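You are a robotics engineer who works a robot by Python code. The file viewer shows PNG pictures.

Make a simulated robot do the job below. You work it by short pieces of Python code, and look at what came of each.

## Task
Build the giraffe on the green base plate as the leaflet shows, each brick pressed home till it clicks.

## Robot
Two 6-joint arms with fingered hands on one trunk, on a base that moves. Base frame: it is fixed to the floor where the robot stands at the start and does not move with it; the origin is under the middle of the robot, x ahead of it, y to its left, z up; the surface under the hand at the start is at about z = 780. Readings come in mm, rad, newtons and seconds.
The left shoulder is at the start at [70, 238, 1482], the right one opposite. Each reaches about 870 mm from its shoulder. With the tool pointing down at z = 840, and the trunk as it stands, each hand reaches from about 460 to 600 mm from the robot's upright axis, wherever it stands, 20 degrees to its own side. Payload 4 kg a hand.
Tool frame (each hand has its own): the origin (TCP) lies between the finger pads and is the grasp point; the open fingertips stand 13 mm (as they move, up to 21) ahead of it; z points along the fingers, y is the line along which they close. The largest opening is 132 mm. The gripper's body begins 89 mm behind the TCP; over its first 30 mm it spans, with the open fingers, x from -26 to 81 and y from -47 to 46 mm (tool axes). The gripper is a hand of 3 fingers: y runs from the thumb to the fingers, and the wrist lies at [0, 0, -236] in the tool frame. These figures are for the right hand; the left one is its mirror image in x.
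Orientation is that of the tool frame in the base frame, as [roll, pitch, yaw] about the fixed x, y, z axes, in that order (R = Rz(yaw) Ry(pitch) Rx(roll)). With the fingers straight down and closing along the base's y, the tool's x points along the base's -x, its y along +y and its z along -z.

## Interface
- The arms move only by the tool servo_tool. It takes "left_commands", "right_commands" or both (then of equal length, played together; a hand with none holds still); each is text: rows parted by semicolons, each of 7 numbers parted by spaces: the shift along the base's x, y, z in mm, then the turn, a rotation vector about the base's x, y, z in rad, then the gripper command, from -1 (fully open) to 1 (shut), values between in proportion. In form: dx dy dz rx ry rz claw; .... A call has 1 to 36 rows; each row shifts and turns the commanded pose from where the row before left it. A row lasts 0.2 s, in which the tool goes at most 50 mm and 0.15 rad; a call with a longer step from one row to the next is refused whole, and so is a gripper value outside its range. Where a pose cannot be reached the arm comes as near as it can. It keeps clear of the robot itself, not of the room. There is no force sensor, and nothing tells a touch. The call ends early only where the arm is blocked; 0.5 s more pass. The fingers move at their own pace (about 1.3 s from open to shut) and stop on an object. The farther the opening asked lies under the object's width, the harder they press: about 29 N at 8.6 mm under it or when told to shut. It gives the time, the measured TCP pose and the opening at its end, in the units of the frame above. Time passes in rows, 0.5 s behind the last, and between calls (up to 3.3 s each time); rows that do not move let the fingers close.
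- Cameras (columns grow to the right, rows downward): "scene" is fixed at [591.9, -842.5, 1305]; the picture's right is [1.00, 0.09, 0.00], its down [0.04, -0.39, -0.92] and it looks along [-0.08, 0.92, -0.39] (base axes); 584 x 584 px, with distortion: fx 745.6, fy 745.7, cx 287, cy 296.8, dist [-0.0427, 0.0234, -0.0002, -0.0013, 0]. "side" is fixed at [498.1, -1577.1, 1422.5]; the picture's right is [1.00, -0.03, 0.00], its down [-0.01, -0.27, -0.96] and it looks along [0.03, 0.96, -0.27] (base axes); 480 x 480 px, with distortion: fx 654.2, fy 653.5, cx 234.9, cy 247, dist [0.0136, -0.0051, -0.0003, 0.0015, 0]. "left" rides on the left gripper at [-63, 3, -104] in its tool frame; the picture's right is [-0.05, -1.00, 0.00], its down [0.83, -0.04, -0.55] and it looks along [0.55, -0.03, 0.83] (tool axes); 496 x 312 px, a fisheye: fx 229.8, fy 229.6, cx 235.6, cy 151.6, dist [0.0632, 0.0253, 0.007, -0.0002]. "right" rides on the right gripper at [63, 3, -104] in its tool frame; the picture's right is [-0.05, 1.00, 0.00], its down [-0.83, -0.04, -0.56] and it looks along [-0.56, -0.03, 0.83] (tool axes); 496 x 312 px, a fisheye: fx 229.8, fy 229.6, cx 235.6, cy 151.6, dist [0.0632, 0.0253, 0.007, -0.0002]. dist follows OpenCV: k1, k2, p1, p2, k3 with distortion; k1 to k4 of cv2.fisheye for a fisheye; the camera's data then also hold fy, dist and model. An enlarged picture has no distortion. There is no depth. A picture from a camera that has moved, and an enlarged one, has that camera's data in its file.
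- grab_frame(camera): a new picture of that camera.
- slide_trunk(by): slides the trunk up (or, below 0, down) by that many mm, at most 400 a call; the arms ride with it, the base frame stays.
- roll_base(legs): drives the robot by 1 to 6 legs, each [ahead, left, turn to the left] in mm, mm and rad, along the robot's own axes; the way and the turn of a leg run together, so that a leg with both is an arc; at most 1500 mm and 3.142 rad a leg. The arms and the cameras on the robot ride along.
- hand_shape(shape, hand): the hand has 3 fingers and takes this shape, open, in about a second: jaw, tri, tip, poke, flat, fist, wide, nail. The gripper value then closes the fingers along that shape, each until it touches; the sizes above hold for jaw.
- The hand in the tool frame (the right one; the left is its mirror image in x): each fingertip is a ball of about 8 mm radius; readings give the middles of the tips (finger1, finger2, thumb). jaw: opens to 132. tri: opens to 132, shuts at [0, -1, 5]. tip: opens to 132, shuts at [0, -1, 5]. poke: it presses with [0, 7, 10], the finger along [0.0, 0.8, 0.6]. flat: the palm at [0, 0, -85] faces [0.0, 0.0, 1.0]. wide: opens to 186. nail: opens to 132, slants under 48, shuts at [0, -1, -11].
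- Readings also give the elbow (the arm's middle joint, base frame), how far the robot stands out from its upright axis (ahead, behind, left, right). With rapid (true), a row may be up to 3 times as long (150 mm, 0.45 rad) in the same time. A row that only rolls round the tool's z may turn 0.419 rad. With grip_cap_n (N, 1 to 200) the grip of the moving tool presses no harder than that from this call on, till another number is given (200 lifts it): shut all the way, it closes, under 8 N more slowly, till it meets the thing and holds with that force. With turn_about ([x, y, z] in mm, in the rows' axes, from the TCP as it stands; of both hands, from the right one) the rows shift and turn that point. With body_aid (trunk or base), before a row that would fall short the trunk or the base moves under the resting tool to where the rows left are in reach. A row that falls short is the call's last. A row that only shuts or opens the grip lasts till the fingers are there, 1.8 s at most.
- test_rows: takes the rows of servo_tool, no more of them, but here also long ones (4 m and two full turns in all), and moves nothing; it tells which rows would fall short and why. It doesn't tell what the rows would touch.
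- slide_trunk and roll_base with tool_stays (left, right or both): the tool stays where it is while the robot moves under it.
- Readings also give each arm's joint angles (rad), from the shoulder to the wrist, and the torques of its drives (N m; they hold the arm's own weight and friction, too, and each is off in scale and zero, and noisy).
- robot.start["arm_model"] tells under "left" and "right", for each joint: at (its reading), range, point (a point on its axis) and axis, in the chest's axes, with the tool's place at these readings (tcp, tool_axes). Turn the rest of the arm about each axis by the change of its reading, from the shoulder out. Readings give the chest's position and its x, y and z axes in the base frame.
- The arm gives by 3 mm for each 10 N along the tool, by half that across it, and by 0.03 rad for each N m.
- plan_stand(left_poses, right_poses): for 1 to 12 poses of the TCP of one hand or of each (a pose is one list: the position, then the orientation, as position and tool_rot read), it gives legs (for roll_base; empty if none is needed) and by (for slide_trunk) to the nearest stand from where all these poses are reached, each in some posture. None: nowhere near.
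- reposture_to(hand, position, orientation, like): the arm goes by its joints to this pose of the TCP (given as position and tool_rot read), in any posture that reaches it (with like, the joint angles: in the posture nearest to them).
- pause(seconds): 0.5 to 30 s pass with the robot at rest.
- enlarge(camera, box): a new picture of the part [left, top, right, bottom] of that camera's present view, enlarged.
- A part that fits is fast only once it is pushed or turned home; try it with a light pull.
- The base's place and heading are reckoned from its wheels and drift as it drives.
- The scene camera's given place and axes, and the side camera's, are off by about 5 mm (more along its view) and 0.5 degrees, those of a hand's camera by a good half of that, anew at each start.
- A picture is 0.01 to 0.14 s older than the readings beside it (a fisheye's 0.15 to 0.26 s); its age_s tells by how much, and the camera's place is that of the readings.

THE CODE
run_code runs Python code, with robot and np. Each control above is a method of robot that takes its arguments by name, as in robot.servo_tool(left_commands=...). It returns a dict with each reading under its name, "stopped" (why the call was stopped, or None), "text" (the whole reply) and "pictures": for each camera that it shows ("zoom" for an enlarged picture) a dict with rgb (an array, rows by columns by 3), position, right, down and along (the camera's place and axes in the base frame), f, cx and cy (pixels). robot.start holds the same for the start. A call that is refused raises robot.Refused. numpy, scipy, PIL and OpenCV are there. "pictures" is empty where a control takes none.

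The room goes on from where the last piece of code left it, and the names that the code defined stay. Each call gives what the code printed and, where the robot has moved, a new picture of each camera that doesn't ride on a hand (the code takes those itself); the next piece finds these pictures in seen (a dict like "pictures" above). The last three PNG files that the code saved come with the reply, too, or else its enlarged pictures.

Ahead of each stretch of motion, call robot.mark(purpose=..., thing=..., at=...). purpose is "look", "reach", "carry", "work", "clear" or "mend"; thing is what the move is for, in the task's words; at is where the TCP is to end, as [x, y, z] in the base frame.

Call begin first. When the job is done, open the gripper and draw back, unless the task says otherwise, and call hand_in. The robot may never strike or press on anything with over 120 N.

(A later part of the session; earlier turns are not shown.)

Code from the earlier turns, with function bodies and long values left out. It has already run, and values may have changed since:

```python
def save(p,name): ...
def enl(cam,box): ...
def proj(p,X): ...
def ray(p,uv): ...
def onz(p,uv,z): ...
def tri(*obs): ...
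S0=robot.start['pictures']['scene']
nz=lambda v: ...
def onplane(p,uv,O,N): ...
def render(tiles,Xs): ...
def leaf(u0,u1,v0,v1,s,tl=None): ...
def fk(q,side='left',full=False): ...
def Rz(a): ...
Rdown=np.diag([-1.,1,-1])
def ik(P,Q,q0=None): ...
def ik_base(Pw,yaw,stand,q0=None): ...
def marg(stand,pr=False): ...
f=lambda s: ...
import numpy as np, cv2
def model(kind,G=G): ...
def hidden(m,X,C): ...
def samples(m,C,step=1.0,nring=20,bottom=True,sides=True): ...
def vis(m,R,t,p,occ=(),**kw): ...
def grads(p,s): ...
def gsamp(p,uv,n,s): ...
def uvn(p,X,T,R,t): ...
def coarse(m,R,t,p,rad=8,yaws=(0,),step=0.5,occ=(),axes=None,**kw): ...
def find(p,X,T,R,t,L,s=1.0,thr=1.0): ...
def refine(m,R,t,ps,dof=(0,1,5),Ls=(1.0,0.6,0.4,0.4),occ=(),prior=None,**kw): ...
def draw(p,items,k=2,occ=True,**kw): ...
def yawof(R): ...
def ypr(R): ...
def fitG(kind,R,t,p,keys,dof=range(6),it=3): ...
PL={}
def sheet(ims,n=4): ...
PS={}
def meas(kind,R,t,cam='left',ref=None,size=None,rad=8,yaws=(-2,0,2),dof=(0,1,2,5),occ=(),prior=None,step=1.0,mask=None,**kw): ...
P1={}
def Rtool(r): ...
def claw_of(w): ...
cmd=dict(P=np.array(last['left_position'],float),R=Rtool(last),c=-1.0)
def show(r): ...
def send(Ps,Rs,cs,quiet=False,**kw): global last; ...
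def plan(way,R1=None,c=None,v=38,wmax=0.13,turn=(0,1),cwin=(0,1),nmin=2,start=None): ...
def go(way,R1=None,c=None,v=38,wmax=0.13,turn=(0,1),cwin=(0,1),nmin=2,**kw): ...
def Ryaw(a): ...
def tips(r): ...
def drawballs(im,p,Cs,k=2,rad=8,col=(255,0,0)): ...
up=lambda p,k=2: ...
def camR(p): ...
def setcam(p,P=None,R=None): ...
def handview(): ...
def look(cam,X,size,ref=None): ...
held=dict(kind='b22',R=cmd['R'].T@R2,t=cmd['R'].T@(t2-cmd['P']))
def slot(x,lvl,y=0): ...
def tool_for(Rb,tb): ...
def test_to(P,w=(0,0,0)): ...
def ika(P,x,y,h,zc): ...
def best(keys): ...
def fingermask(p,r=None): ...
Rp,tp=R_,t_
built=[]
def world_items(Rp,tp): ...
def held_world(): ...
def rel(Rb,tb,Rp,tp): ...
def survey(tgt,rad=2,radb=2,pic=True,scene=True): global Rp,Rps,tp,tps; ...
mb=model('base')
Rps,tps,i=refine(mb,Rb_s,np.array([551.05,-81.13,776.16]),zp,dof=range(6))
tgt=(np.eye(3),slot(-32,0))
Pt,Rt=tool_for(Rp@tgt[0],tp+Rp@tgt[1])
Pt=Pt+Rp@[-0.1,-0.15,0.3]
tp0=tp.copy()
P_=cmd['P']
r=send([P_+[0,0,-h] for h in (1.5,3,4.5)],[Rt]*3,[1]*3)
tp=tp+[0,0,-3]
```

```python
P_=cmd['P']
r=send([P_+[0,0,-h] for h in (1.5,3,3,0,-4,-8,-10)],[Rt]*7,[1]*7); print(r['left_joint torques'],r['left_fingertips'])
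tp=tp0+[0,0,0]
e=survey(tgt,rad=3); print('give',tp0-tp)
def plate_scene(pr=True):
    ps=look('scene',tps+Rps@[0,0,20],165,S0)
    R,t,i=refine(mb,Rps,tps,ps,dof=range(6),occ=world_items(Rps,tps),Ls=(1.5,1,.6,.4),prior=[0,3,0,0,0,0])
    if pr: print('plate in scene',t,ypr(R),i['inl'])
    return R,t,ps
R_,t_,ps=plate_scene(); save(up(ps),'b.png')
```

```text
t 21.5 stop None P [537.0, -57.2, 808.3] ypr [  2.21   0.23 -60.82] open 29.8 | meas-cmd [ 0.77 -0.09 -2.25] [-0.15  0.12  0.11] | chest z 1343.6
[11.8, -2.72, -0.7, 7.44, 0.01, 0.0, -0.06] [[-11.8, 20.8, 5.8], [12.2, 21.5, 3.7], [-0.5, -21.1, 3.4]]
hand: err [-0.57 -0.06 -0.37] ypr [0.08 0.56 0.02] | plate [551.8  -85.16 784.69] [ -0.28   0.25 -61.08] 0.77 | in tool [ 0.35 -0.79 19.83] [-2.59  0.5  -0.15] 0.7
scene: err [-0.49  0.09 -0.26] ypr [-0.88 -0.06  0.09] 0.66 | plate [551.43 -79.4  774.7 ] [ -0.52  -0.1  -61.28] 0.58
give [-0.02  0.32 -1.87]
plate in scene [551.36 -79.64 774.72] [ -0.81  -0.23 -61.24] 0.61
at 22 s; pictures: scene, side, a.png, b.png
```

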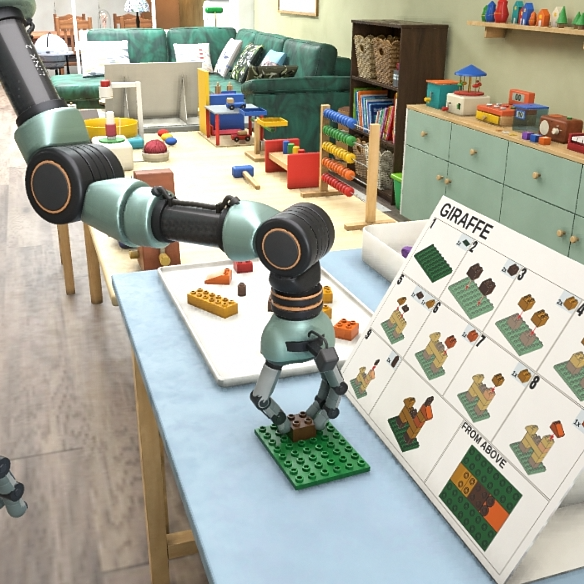

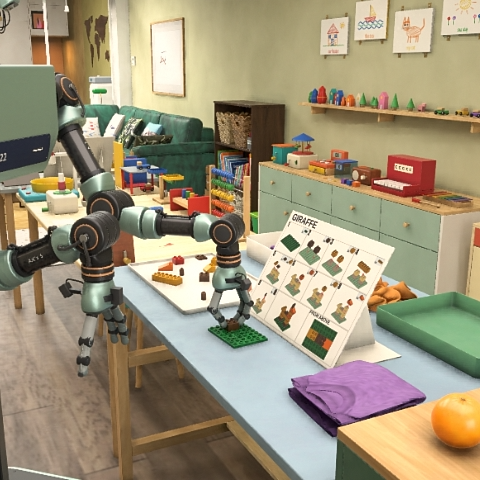

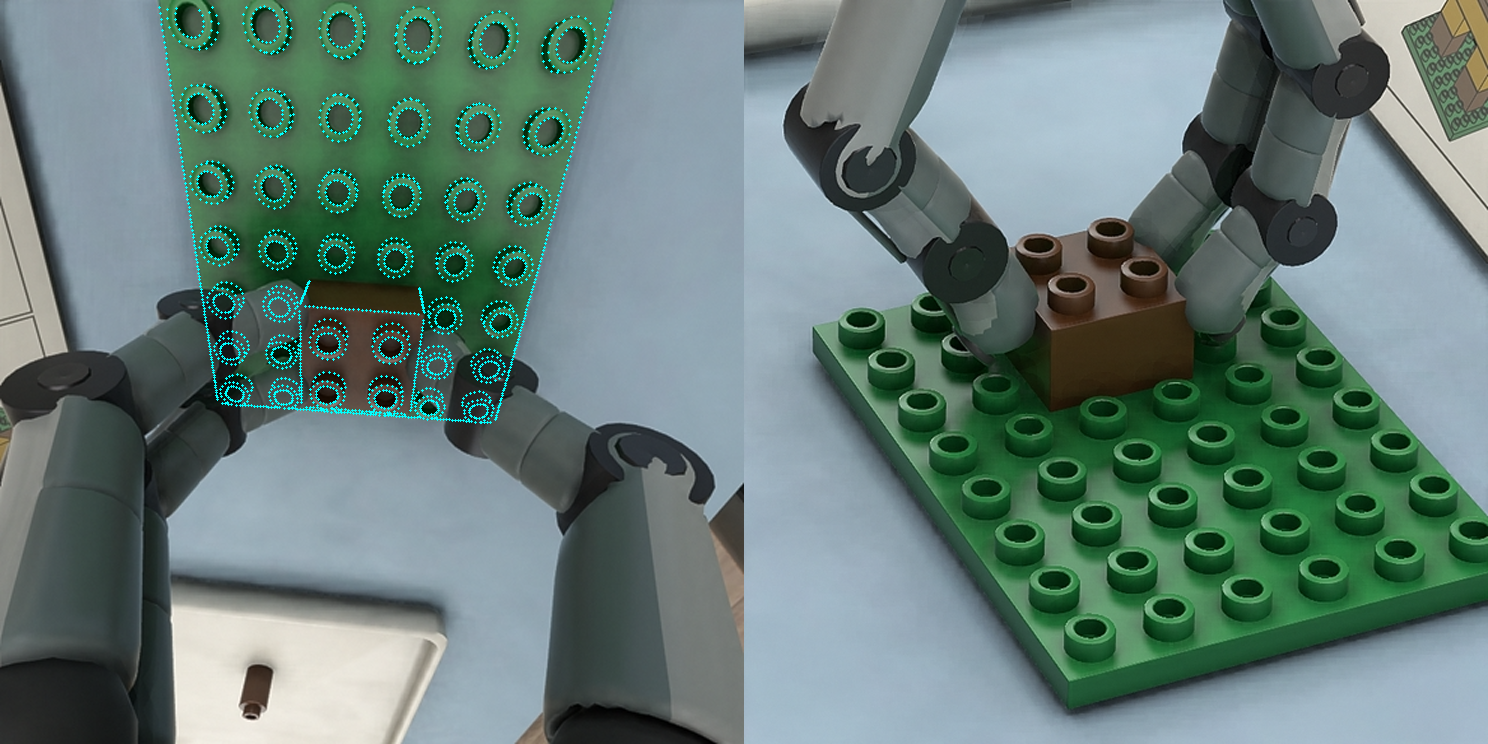

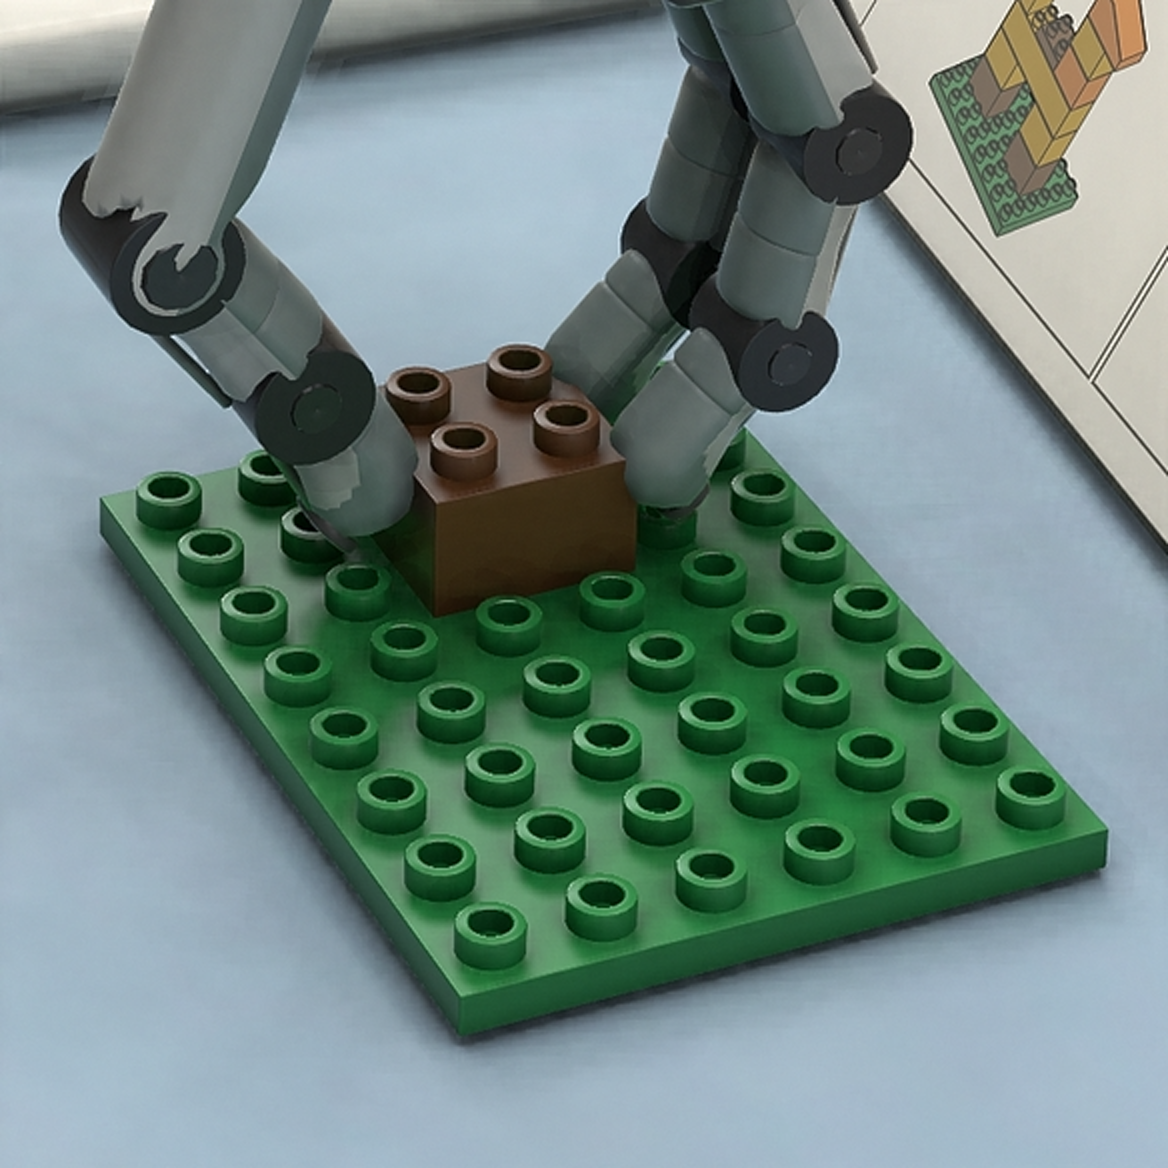

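```python
built.append(('b22',np.eye(3),slot(-32,0)))
TR={k:[v[0],v[1].copy(),v[2].copy()] for k,v in PL.items()}
for k in TR:
    if k in P1: TR[k][1],TR[k][2]=P1[k][1].copy(),P1[k][2].copy()
    else: TR[k][2]=TR[k][2]+[1,2,0]
    TR[k][2][2]=787.
TR['or'][2]=np.r_[PS['or'][2][:2]+(TR['yA'][2]-PS['yA'][2])[:2],787.]; TR['or'][1]=Rz(np.radians(67.4))
def cat(*segs): return tuple(sum((list(s[i]) for s in segs),[]) for i in range(3))
def endof(seg): return dict(P=np.array(seg[0][-1]),R=seg[1][-1],c=seg[2][-1])
def check(seg):
    tx=send(*seg,test=True)['text']; ok='fall short' not in tx
    if not ok: print(tx)
    return ok
def release_rows(dz,w=48):
    P=cmd['P']+[0,0,dz]; R=cmd['R']; return [P,P],[R,R],[cmd['c'],claw_of(w)]
def hover_of(k,psi,h=56,dx=0): 
    return TR[k][2]+[0,0,h]+Rz(psi)@[dx,0,0]
psi=yawof(TR['brB'][1])-np.pi/2; hv=hover_of('brB',psi)
s1=release_rows(-2.2); e=endof(s1); P0=e['P']
s2=plan([P0+[0,2,28],P0+[-10,70,52],hv+[12,-70,14],hv],Ryaw(psi),claw_of(52),turn=(0.12,0.9),start=e)
if check(cat(s1,s2)):
    robot.mark(purpose='clear',thing='first brown 2x2 brick',at=list(P0)); send(*s1)
    robot.mark(purpose='reach',thing='second brown 2x2 brick',at=list(hv-[0,0,36])); r=send(*s2)
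    H=handview(); R,t,p,i=meas('b22',TR['brB'][1],TR['brB'][2],ref=H,rad=10); print(t,t-TR['brB'][2],ypr(R),i); save(draw(p,[(model('b22'),R,t)],k=1),'a.png')
    R_,t_,ps=plate_scene(); Rb_,tb_,i=refine(model('b22'),R_,t_+R_@slot(-32,0),ps,dof=range(6),prior=[0,2,0,0,0,0]); print(rel(Rb_,tb_,R_,t_)[1]-slot(-32,0),ypr(R_.T@Rb_),i)
    save(draw(ps,[(mb,R_,t_)]+world_items(R_,t_)),'b.png')
```

```text
t 22.9 stop None P [535.9, -58.0, 806.5] ypr [  2.21   0.23 -60.82] open 47.4 | meas-cmd [-0.33 -0.89 -1.85] [-0.15  0.12  0.11] | chest z 1343.8
t 26.7 stop None P [463.7, 339.0, 839.9] ypr [ -0.02   0.06 -90.27] open 51.9 | meas-cmd [-0.77  1.09 -3.1 ] [0.06 0.02 0.08] | chest z 1342.7
[464.48 333.8  790.33] [ 0.01 -4.12  3.33] [ 0.    0.   -0.33] {'n': 378, 'inl': 0.68, 'med': 0.41, 'sd': array([0.01, 0.03, 0.06, 0.04])}
plate in scene [551.35 -80.25 774.7 ] [ -0.51  -0.12 -61.18] 0.88
[-5.39  2.49 -3.51] [0.25 0.29 0.12] {'n': 407, 'inl': 0.92, 'med': 0.24, 'sd': array([0.06, 0.65, 0.41, 0.08, 0.08, 0.08])}
at 27 s; pictures: scene, side, a.png, b.png
```

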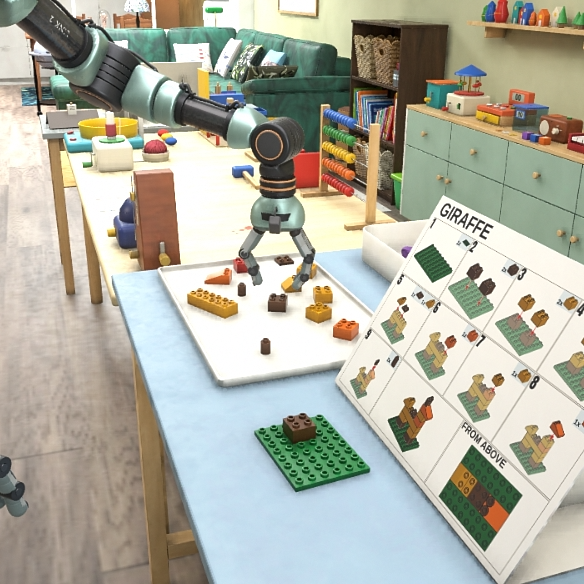

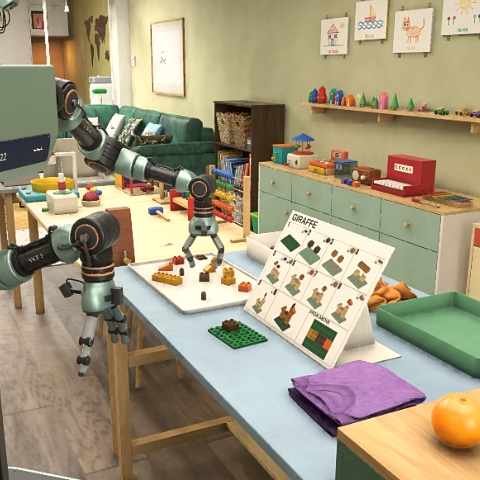

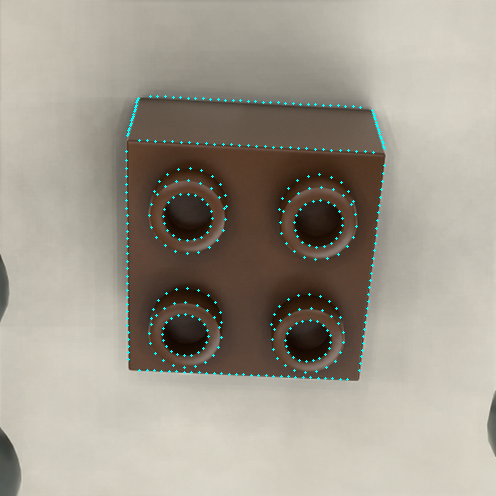

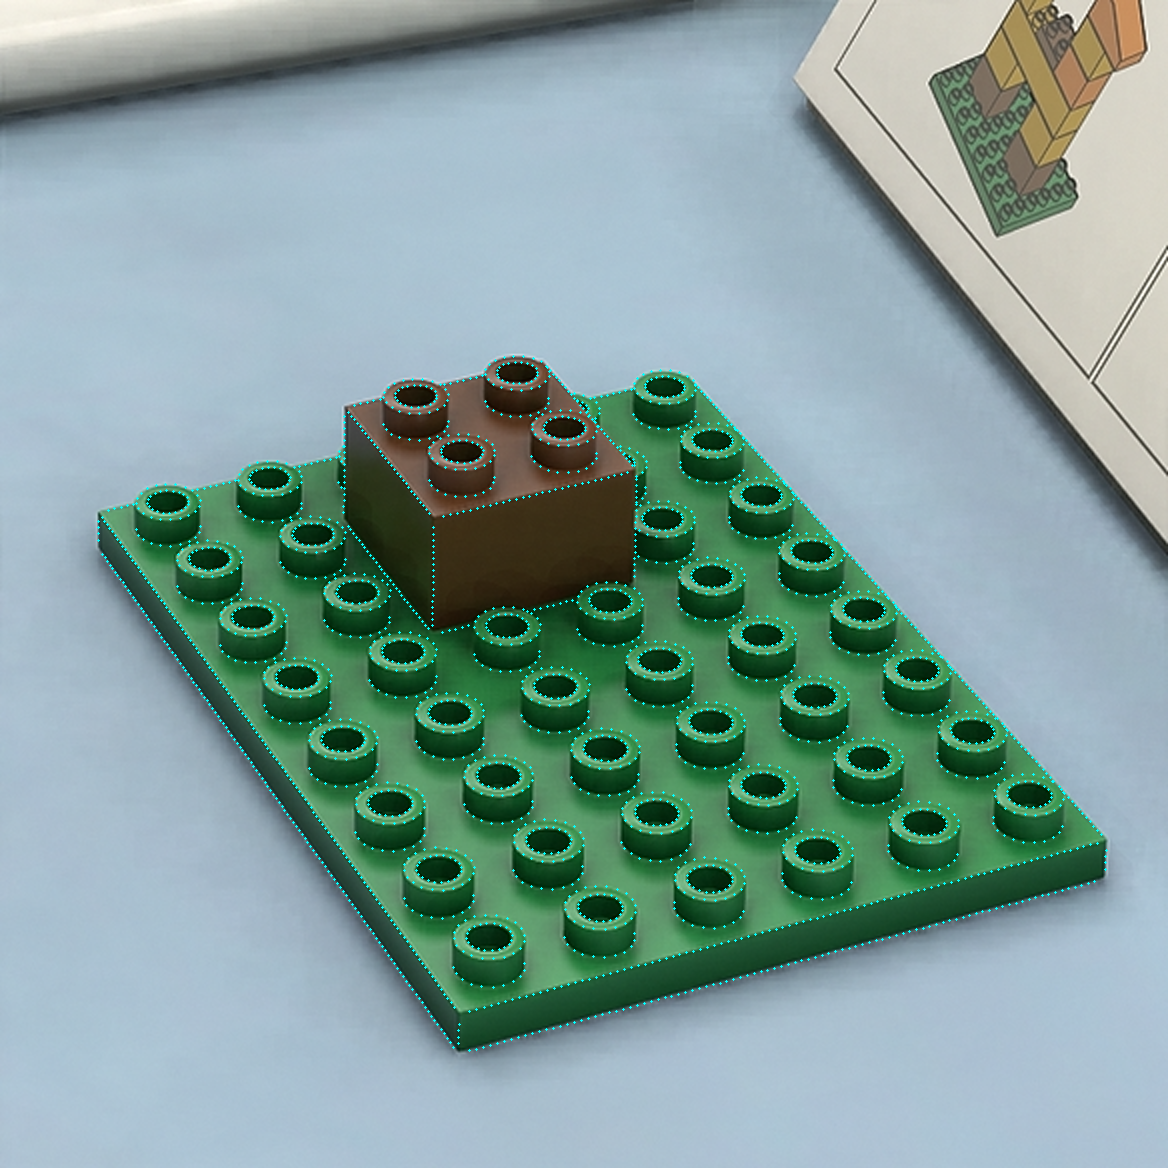

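```python
Rps,tps=R_,t_
tp_free=tp0+[-0.1,-0.2,0.0]; Rp=Rz(np.radians(-61.08))
def grasp(kind,R,t,psi,hz=20.1,dx=0.0,wopen=44,wnear=30,size=None,v=14):
    """down beside the part, shut, and measure it in the hand. dx: grip point along the part's x"""
    g=t+[0,0,hz]+Rz(psi)@[dx,0,0]-Ryaw(psi)@[0.1,-0.6,0]
    Ps,Rs,cs=plan([g],Ryaw(psi),claw_of(wopen),v=v)
    r=send(Ps+[g,g],Rs+[Rs[-1]]*2,cs+[claw_of(wnear),1.0]); print(r['left_fingertips'])
    H=handview(); R2,t2,p,i=meas(kind,Rz(psi),t,ref=H,rad=3,dof=range(6),size=size)
    held.update(kind=kind,R=cmd['R'].T@R2,t=cmd['R'].T@(t2-cmd['P'])); print('in tool',held['t'],ypr(Rdown@held['R']),i)
    save(draw(p,[(model(kind),R2,t2)],k=1),'b.png'); return r
psi=yawof(R)-np.pi/2; dTR=t-TR['brB'][2]
r=grasp('b22',R,t,psi)
```

```text
t 29.1 stop None P [463.4, 333.9, 808.9] ypr [ -0.02   0.17 -90.27] open 30.5 | meas-cmd [-1.68  0.21 -1.53] [0.17 0.02 0.06] | chest z 1342.7
[[-12.2, 21.7, 3.9], [11.3, 22.2, 4.3], [0.0, -21.2, 1.6]]
in tool [ 1.08 -0.71 21.06] [-0.61  0.49  0.76] {'n': 353, 'inl': 0.77, 'med': 0.31, 'sd': array([0.05, 0.03, 0.05, 0.04, 0.11, 0.06])}
at 29 s; pictures: scene, side, b.png
```

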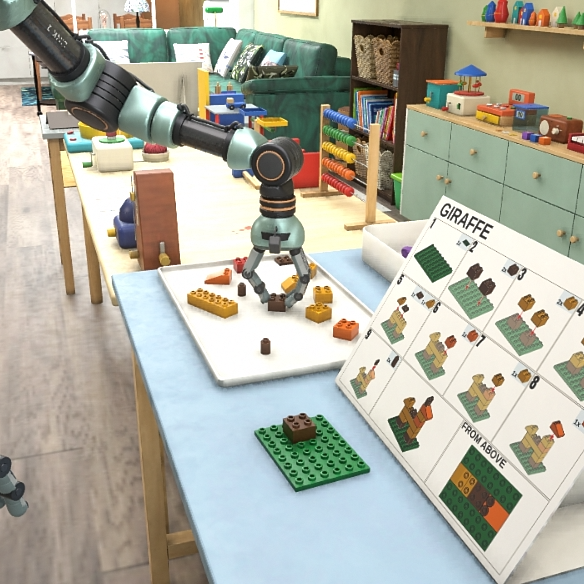

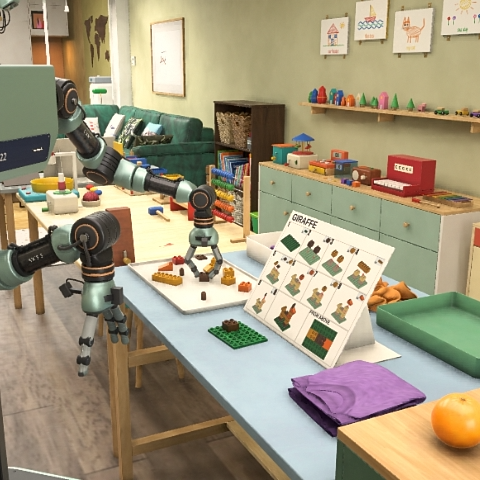

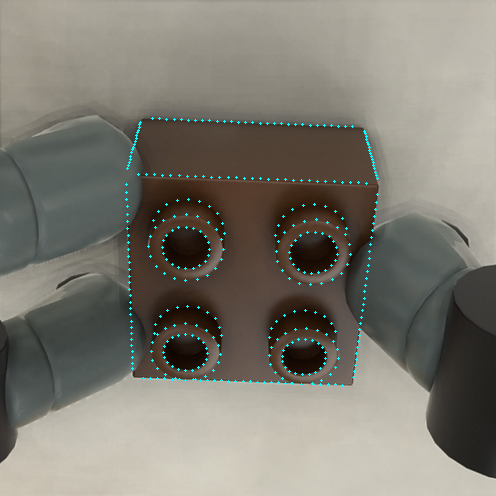

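```python
def reheld(rad=2,pic='b.png'):
    H=handview(); R2,t2,p,i=meas(held['kind'],*held_world(),ref=H,rad=rad,step=.5,dof=range(6))
    held.update(R=cmd['R'].T@R2,t=cmd['R'].T@(t2-cmd['P'])); print('in tool',held['t'],ypr(Rdown@held['R']),i)
    if pic: save(draw(p,[(model(held['kind']),R2,t2)],k=1),pic)
tgt=(np.eye(3),slot(32,0)); tp=tp_free.copy()
Pt,Rt=tool_for(Rp@tgt[0],tp+Rp@tgt[1])
robot.mark(purpose='carry',thing='second brown 2x2 brick',at=list(Pt))
r=go([cmd['P']+[0,-3,26]],v=12); print(r['left_fingertips']); reheld()
save(look('scene',PS['brB'][2]+[0,0,45],120,S0),'c.png')
```

```text
t 30.1 stop None P [465.0, 331.3, 834.5] ypr [ -0.02   0.17 -90.27] open 30.5 | meas-cmd [-0.08  0.61 -1.93] [0.17 0.02 0.06] | chest z 1342.7
[[-12.2, 21.7, 3.9], [11.3, 22.2, 4.3], [0.0, -21.2, 1.6]]
in tool [ 1.2  -0.69 20.82] [-1.14  0.68  0.66] {'n': 345, 'inl': 0.86, 'med': 0.28, 'sd': array([0.03, 0.03, 0.05, 0.04, 0.08, 0.05])}
at 30 s; pictures: scene, side, b.png, c.png
```

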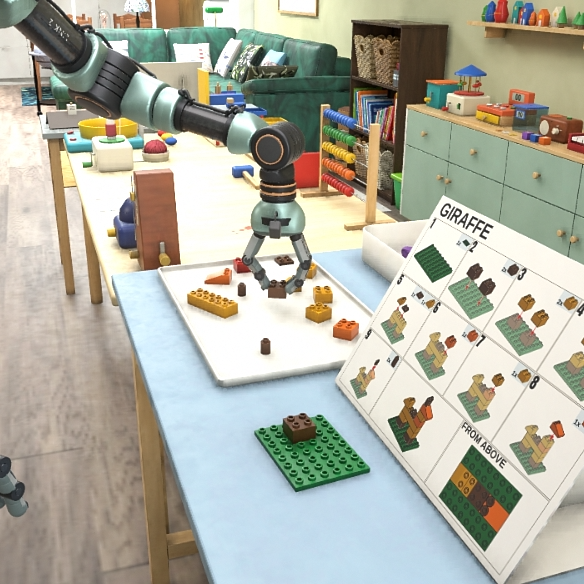

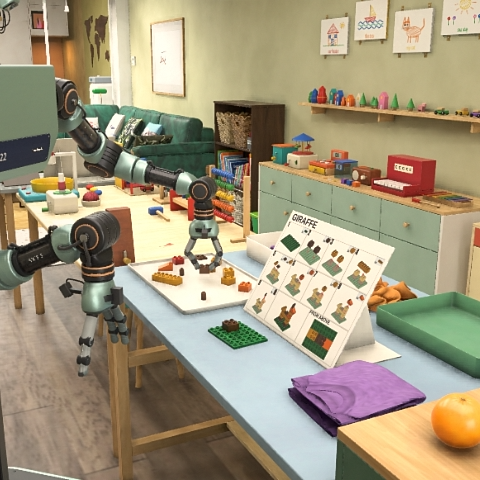

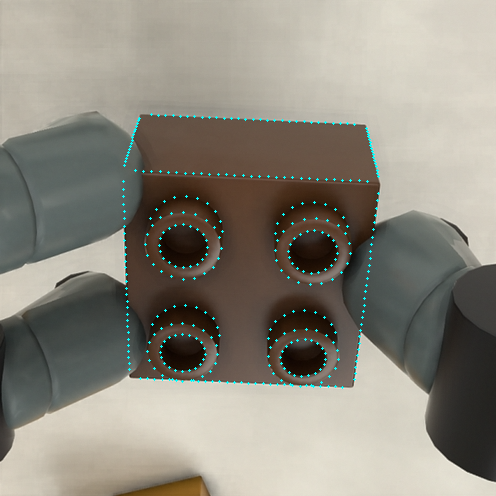

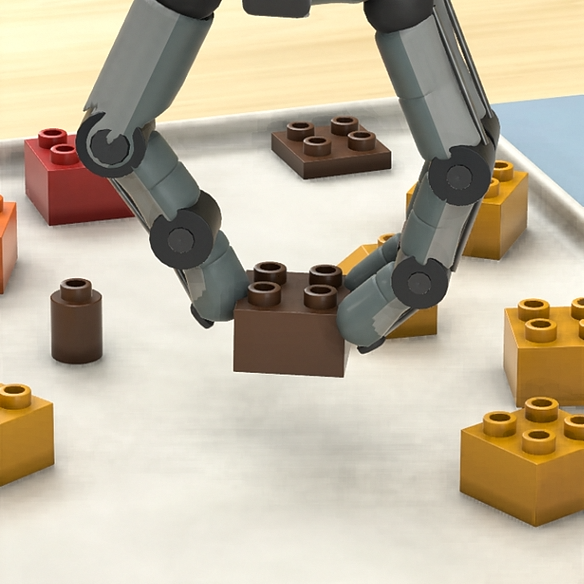

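```python
Pt,Rt=tool_for(Rp@tgt[0],tp+Rp@tgt[1]); P0=cmd['P']
s=plan([P0+[6,-50,20],Pt+[-28,90,56],Pt+[-6,14,42],Pt+[0,0,9.5]],Rt,turn=(0.05,0.8))
if check(s):
    r=send(*s); print(r['left_joint torques']); e=survey(tgt,rad=4)
```

```text
t 34.3 stop None P [568.4, -115.7, 816.9] ypr [  1.41  -0.63 -61.91] open 30.6 | meas-cmd [ 0.55 -1.93 -2.51] [ 0.16 -0.21 -0.16] | chest z 1344.4
[13.66, -2.39, -0.54, 7.26, 0.05, 0.01, -0.08]
hand: err [ 0.09 -0.18  7.2 ] ypr [ 1.11 -0.26 -0.44] | plate [551.78 -84.91 784.6 ] [ -0.39   0.01 -60.74] 0.87 | in tool [ 1.18 -0.44 21.35] [-0.42  0.42  0.56] 0.7
scene: err [ 0.16 -0.06  7.84] ypr [ 1.26 -0.73 -0.32] 0.73 | plate [551.35 -80.26 774.7 ] [ -0.51  -0.12 -61.17] 0.82
at 34 s; pictures: scene, side, a.png
```

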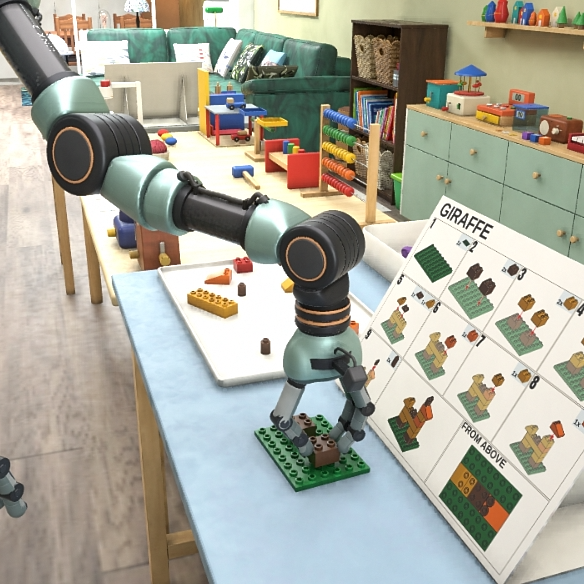

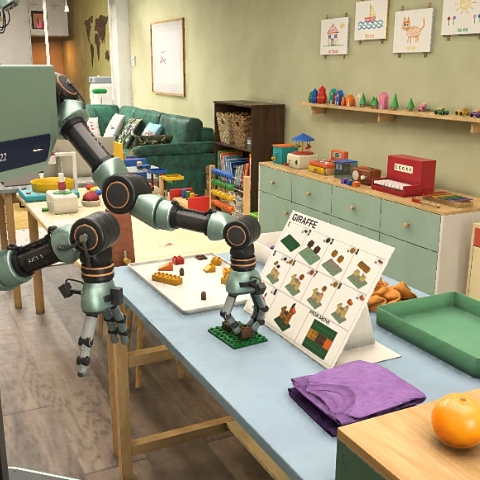

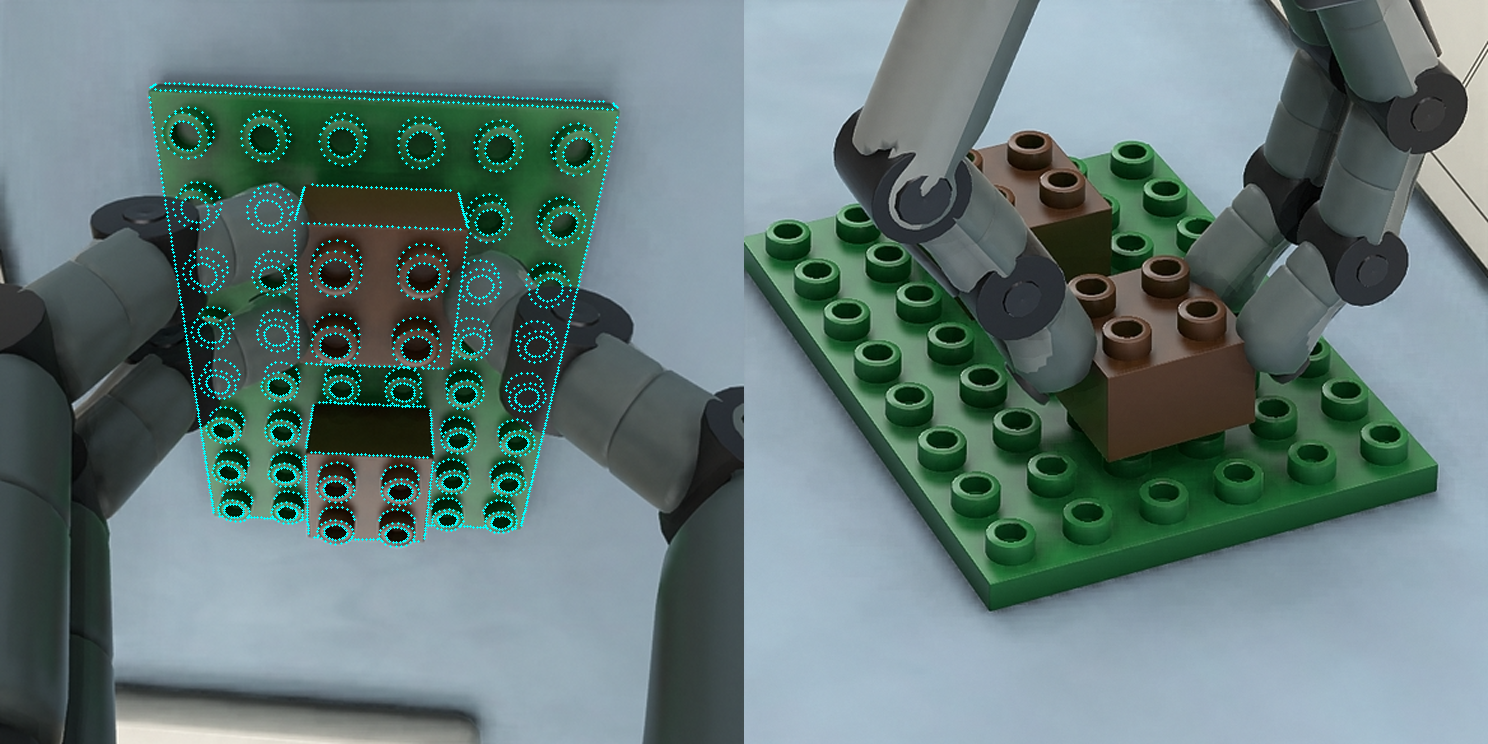

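```python
def lower(tgt,depth,bias=(0,0,0),steps=None,**kw):
    global tp0,tp,Pt,Rt
    Pt,Rt=tool_for(Rp@tgt[0],tp+Rp@(tgt[1]+bias)); tp0=tp.copy(); h0=cmd['P'][2]-Pt[2]
    hs=steps or [max(h0-1.2,5.5)]+list(np.linspace(4,-depth,int(np.ceil((4+depth)/2.2))+1))
    r=send([Pt+[0,0,h] for h in hs],[Rt]*len(hs),[1]*len(hs),**kw); print(r['left_joint torques'],r['left_fingertips'])
    tp=tp-[0,0,min(depth+2,0.75*depth+3)]; return r
def deeper(hs):
    global tp
    P_=cmd['P']; r=send([P_-[0,0,h] for h in hs],[cmd['R']]*len(hs),[cmd['c']]*len(hs)); print(r['left_joint torques'],r['left_fingertips'])
    tp=tp-[0,0,hs[-1]*0.8]; return r
robot.mark(purpose='work',thing='press second brown 2x2 brick home',at=list(Pt))
lower(tgt,3,bias=(-0.2,0,0.3)); e=survey(tgt,rad=3); print('give',tp0-tp)
```

```text
t 35.7 stop None P [567.8, -114.8, 811.6] ypr [  0.38  -0.57 -61.4 ] open 30.6 | meas-cmd [-0.43 -1.47  2.1 ] [ 0.03 -0.38 -0.09] | chest z 1344.4
[11.18, -2.16, -0.44, 4.04, 0.18, 0.09, 0.01] [[-12.2, 21.7, 3.9], [11.3, 22.2, 4.3], [0.0, -21.2, 1.6]]
hand: err [-0.58 -0.09  2.77] ypr [-0.31 -0.04  0.07] | plate [551.94 -84.97 779.8 ] [ -0.52   0.5  -60.86] 0.88 | in tool [ 1.36 -0.45 20.94] [-0.86  0.88  0.52] 0.71
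scene: err [-0.41  0.22  2.81] ypr [-0.39  0.12  0.17] 0.77 | plate [551.3  -80.37 774.7 ] [ -0.51  -0.12 -61.21] 0.81
give [-0.16  0.06  4.79]
at 36 s; pictures: scene, side, a.png
```

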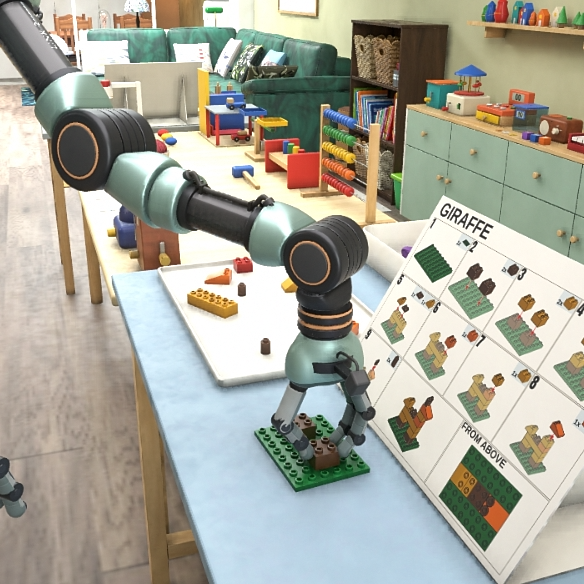

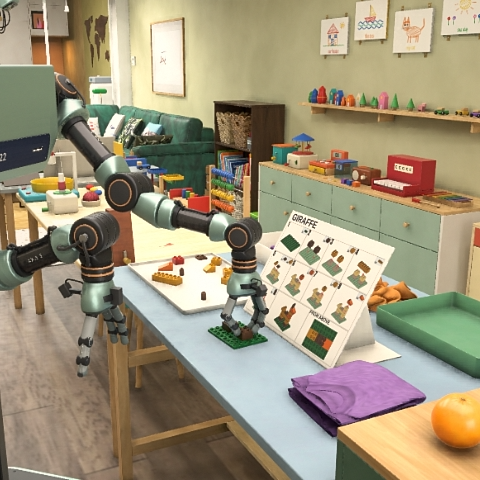

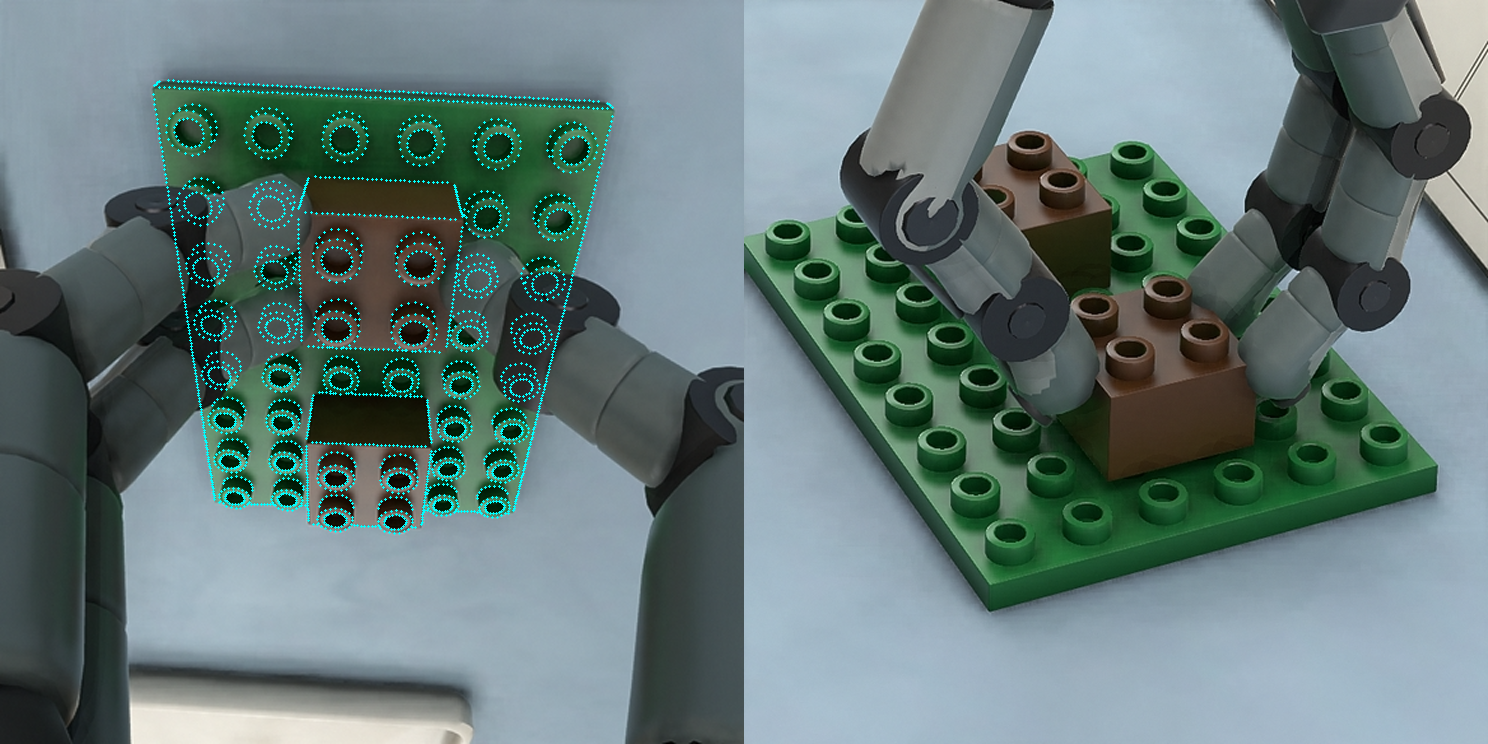

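```python
deeper([2,4,6,8,9.5]); tp=tp+[0,0,2]; e=survey(tgt,rad=3); print('give',tp0-tp)
```

```text
t 36.8 stop None P [567.4, -115.2, 805.9] ypr [  0.49  -0.8  -61.46] open 30.3 | meas-cmd [-0.83 -1.87  5.9 ] [-0.12 -0.59 -0.15] | chest z 1344.8
[7.55, -0.81, -0.49, 0.98, 0.13, 0.51, 0.01] [[-12.2, 21.7, 3.9], [12.0, 20.1, 3.8], [0.0, -21.2, 1.6]]
hand: err [-0.52 -0.12 -0.45] ypr [-0.14  0.38  0.14] | plate [551.63 -84.74 774.34] [ -0.67   0.63 -60.89] 0.89 | in tool [ 1.66 -0.67 20.18] [-0.84  1.43  0.55] 0.68
scene: err [-0.35  0.19 -0.24] ypr [0.07 0.07 0.1 ] 0.76 | plate [551.31 -80.4  774.7 ] [ -0.51  -0.12 -61.21] 0.8
give [ 0.15 -0.18 10.25]
at 37 s; pictures: scene, side, a.png
```

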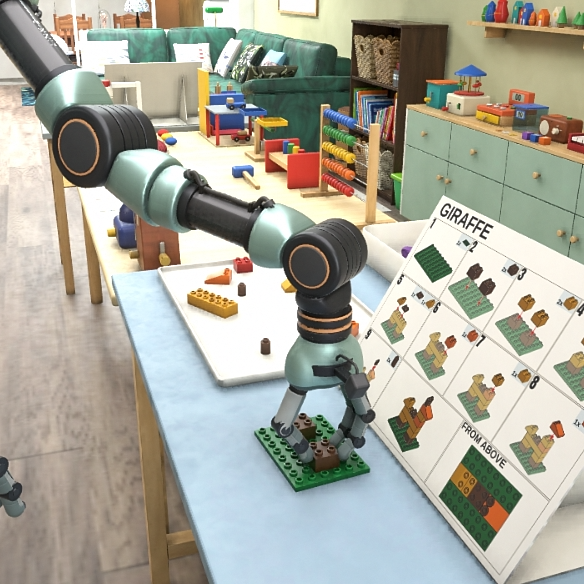

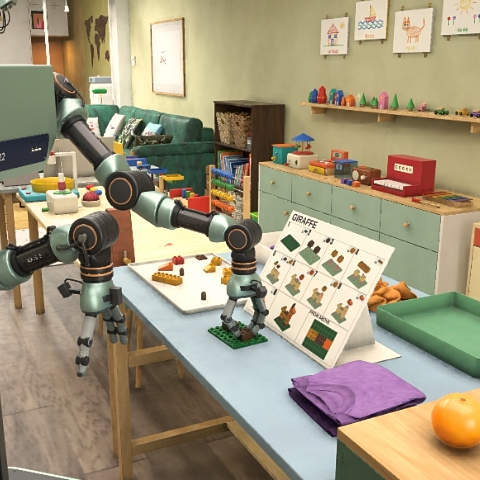

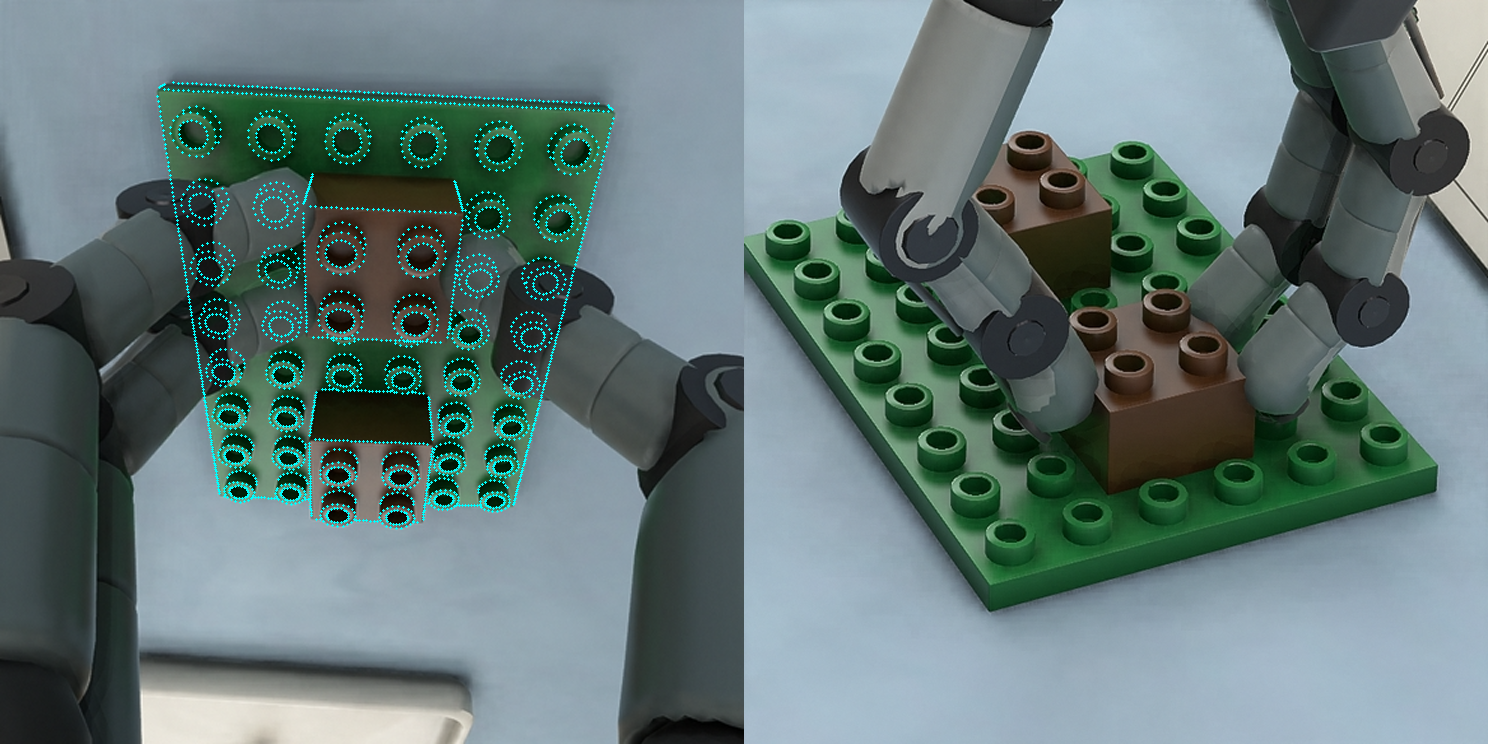

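```python
BIAS=np.array([-0.5,-0.1,-0.35])
def scene_lift(items=()):
    """how far the plate is off the table, by the scene camera"""
    ps=look('scene',tps+Rps@[0,0,30],175,S0); occ=world_items(Rps,tps)
    R,t,s=coarse(mb,Rps,tps,ps,rad=4,step=.4,occ=(),axes=[ps['right'],[0,0,1]])
    R,t,i=refine(mb,R,t,ps,dof=(0,2,3,4,5),occ=world_items(R,t),Ls=(1,.6,.4,.4))
    print('scene: plate moved',t-tps,ypr(R@Rps.T),i['inl']); return ps
def pull(tgt,h=1.8):
    global tp
    z1=Pt[2]+h; P_=cmd['P'].copy(); n=max(int(np.ceil((z1-P_[2])/4.5)),2)
    r=send([P_+[0,0,(z1-P_[2])*x] for x in np.arange(1,n+1)/n],[cmd['R']]*n,[cmd['c']]*n); print(r['left_joint torques'])
    tp=tp0+[0,0,1.5]; e=survey(tgt,rad=3,scene=False); print('give',tp0-tp); save(scene_lift(),'b.png')
pull(tgt)
```

```text
t 38.0 stop None P [567.7, -112.9, 812.2] ypr [  0.15  -0.4  -61.34] open 30.0 | meas-cmd [-0.53  0.43 -2.1 ] [ 0.07 -0.09 -0.04] | chest z 1344.4
[14.09, -3.31, -0.52, 7.04, 0.04, 0.02, -0.05]
hand: err [-0.48 -0.18 -0.23] ypr [-0.16  0.4   0.12] | plate [551.86 -85.12 786.85] [ -0.14  -0.19 -60.79] 0.87 | in tool [ 1.26 -0.71 21.32] [-0.33  0.63  0.63] 0.68
give [-0.08  0.21 -2.26]
scene: plate moved [-0.47 -0.07  1.11] [-0.09 -0.08  0.67] 0.6
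at 38 s; pictures: scene, side, a.png, b.png
```

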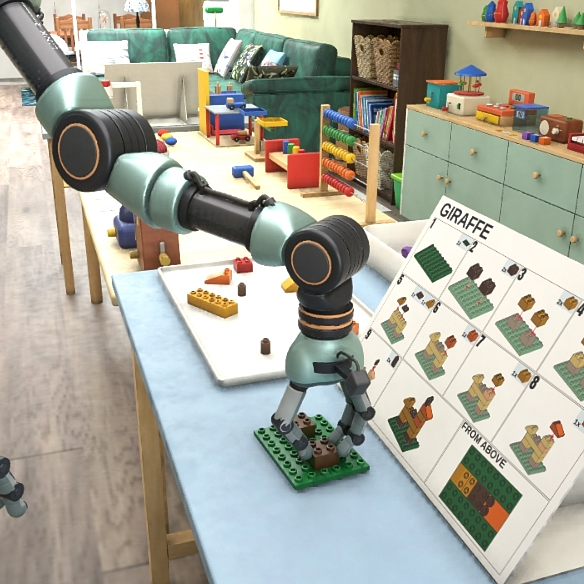

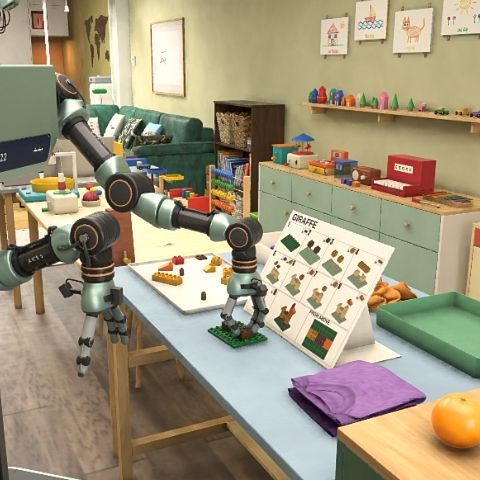

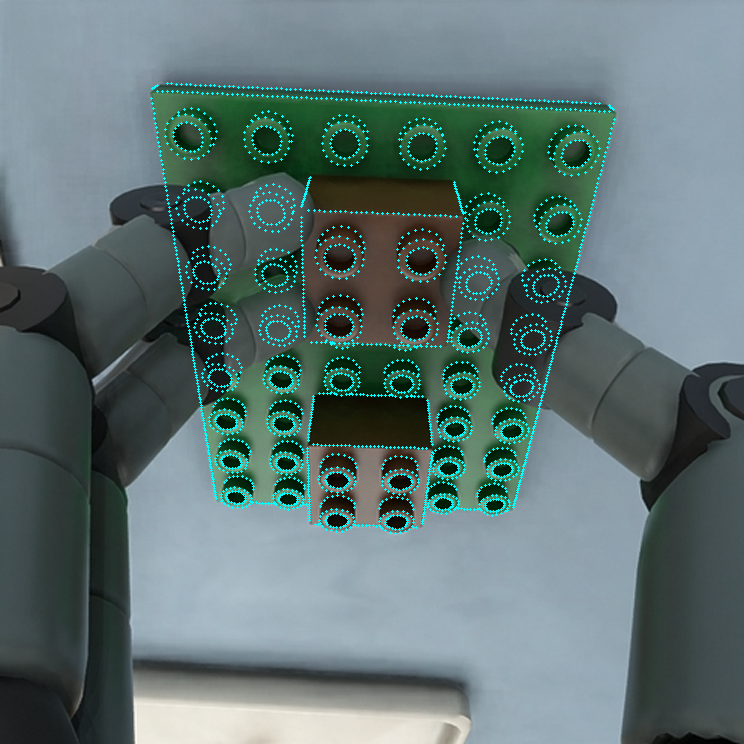

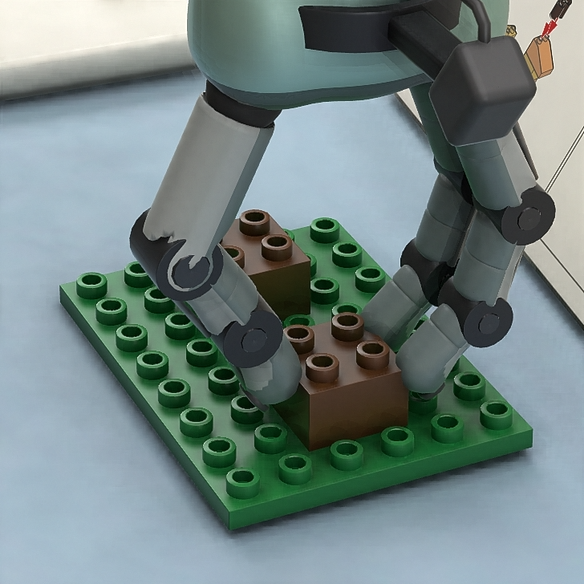

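```python
built.append(('b22',np.eye(3),slot(32,0)))
def refit_scene(pic='c.png',size=190,zc=35):
    global Rps,tps
    ps=look('scene',tps+Rps@[0,0,zc],size,S0)
    R,t,s=coarse(mb,Rps,tps,ps,rad=3,step=.5,yaws=np.radians([-1,-.5,0,.5,1]),occ=())
    Rps,tps2,i=refine(mb,R,t,ps,dof=(0,1,5),occ=world_items(R,t),Ls=(1,.6,.4,.4)); d=tps2-tps; tps=tps2
    print('scene plate',tps,ypr(Rps),i['inl'])
    for j,(m,R,t) in enumerate(world_items(Rps,tps)):
        oc=[it for jj,it in enumerate(world_items(Rps,tps)) if jj!=j]
        if len(vis(m,R,t,ps,oc)[0])<40: continue
        R2,t2,i=refine(m,R,t,ps,dof=(0,2),occ=oc,Ls=(1,.6,.4)); print('   ',built[j][0],built[j][2],'dx,dz',(t2-t)[[0,2]],i['inl'])
    if pic: save(up(ps,1.5),pic)
    return ps
def leave_and_hover(k,psi,name_old,name_new,dz=-2.0,clear=None,h=56,dx=0,w=52,rel_w=48,mid=None):
    hv=hover_of(k,psi,h,dx)+dTR
    s1=release_rows(dz,rel_w); e=endof(s1); P0=e['P']
    top=max([tp0[2]+t[2]+25 for _,_,t in built]); zc=max(top+16+14,P0[2]+34,862) if clear is None else clear
    way=[np.r_[P0[:2]+[0,2],P0[2]+0.72*(zc-P0[2])],np.r_[P0[:2]+[-22,60],zc]]+([np.array(m_,float) for m_ in mid] if mid else [np.r_[hv[:2]+0.18*(P0[:2]-hv[:2]),max(hv[2]+14,min(zc,875))]])+[hv]
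    s2=plan(way,Ryaw(psi),claw_of(w),turn=(0.15,0.9),start=e)
    if not check(cat(s1,s2)): return None
    robot.mark(purpose='clear',thing=name_old,at=list(P0)); send(*s1)
    robot.mark(purpose='reach',thing=name_new,at=list(hv-[0,0,h-19])); r=send(*s2)
    kind=TR[k][0]; H=handview(); R,t,p,i=meas(kind,TR[k][1],TR[k][2]+dTR,ref=H,rad=7); print(k,t,t-TR[k][2],ypr(R),i); save(draw(p,[(model(kind),R,t)],k=1),'a.png')
    return R,t
R,t=leave_and_hover('yA',yawof(TR['yA'][1])-np.pi/2,'second brown 2x2 brick','first yellow 2x2 brick')
refit_scene();
```

```text
t 39.4 stop None P [568.1, -114.1, 809.6] ypr [  0.03  -0.4  -61.34] open 47.4 | meas-cmd [-0.13 -0.77 -2.7 ] [ 0.01  0.01 -0.04] | chest z 1344.6
t 43.4 stop None P [539.0, 300.8, 844.7] ypr [ -0.09   0.   -43.98] open 51.5 | meas-cmd [ 0.97  0.81 -1.63] [-0.07  0.06 -0.11] | chest z 1343.6
yA [537.99 300.43 789.78] [-0.03 -3.68  2.78] [ 0.    0.   46.32] {'n': 376, 'inl': 0.74, 'med': 0.36, 'sd': array([0.02, 0.02, 0.07, 0.04])}
scene plate [550.02 -80.16 774.7 ] [ -0.51  -0.12 -61.18] 0.89
    b22 [-32.     0.     6.25] dx,dz [-0.04  0.13] 0.87
    b22 [32.    0.    6.25] dx,dz [0.07 0.08] 0.85
at 43 s; pictures: scene, side, a.png, c.png
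```

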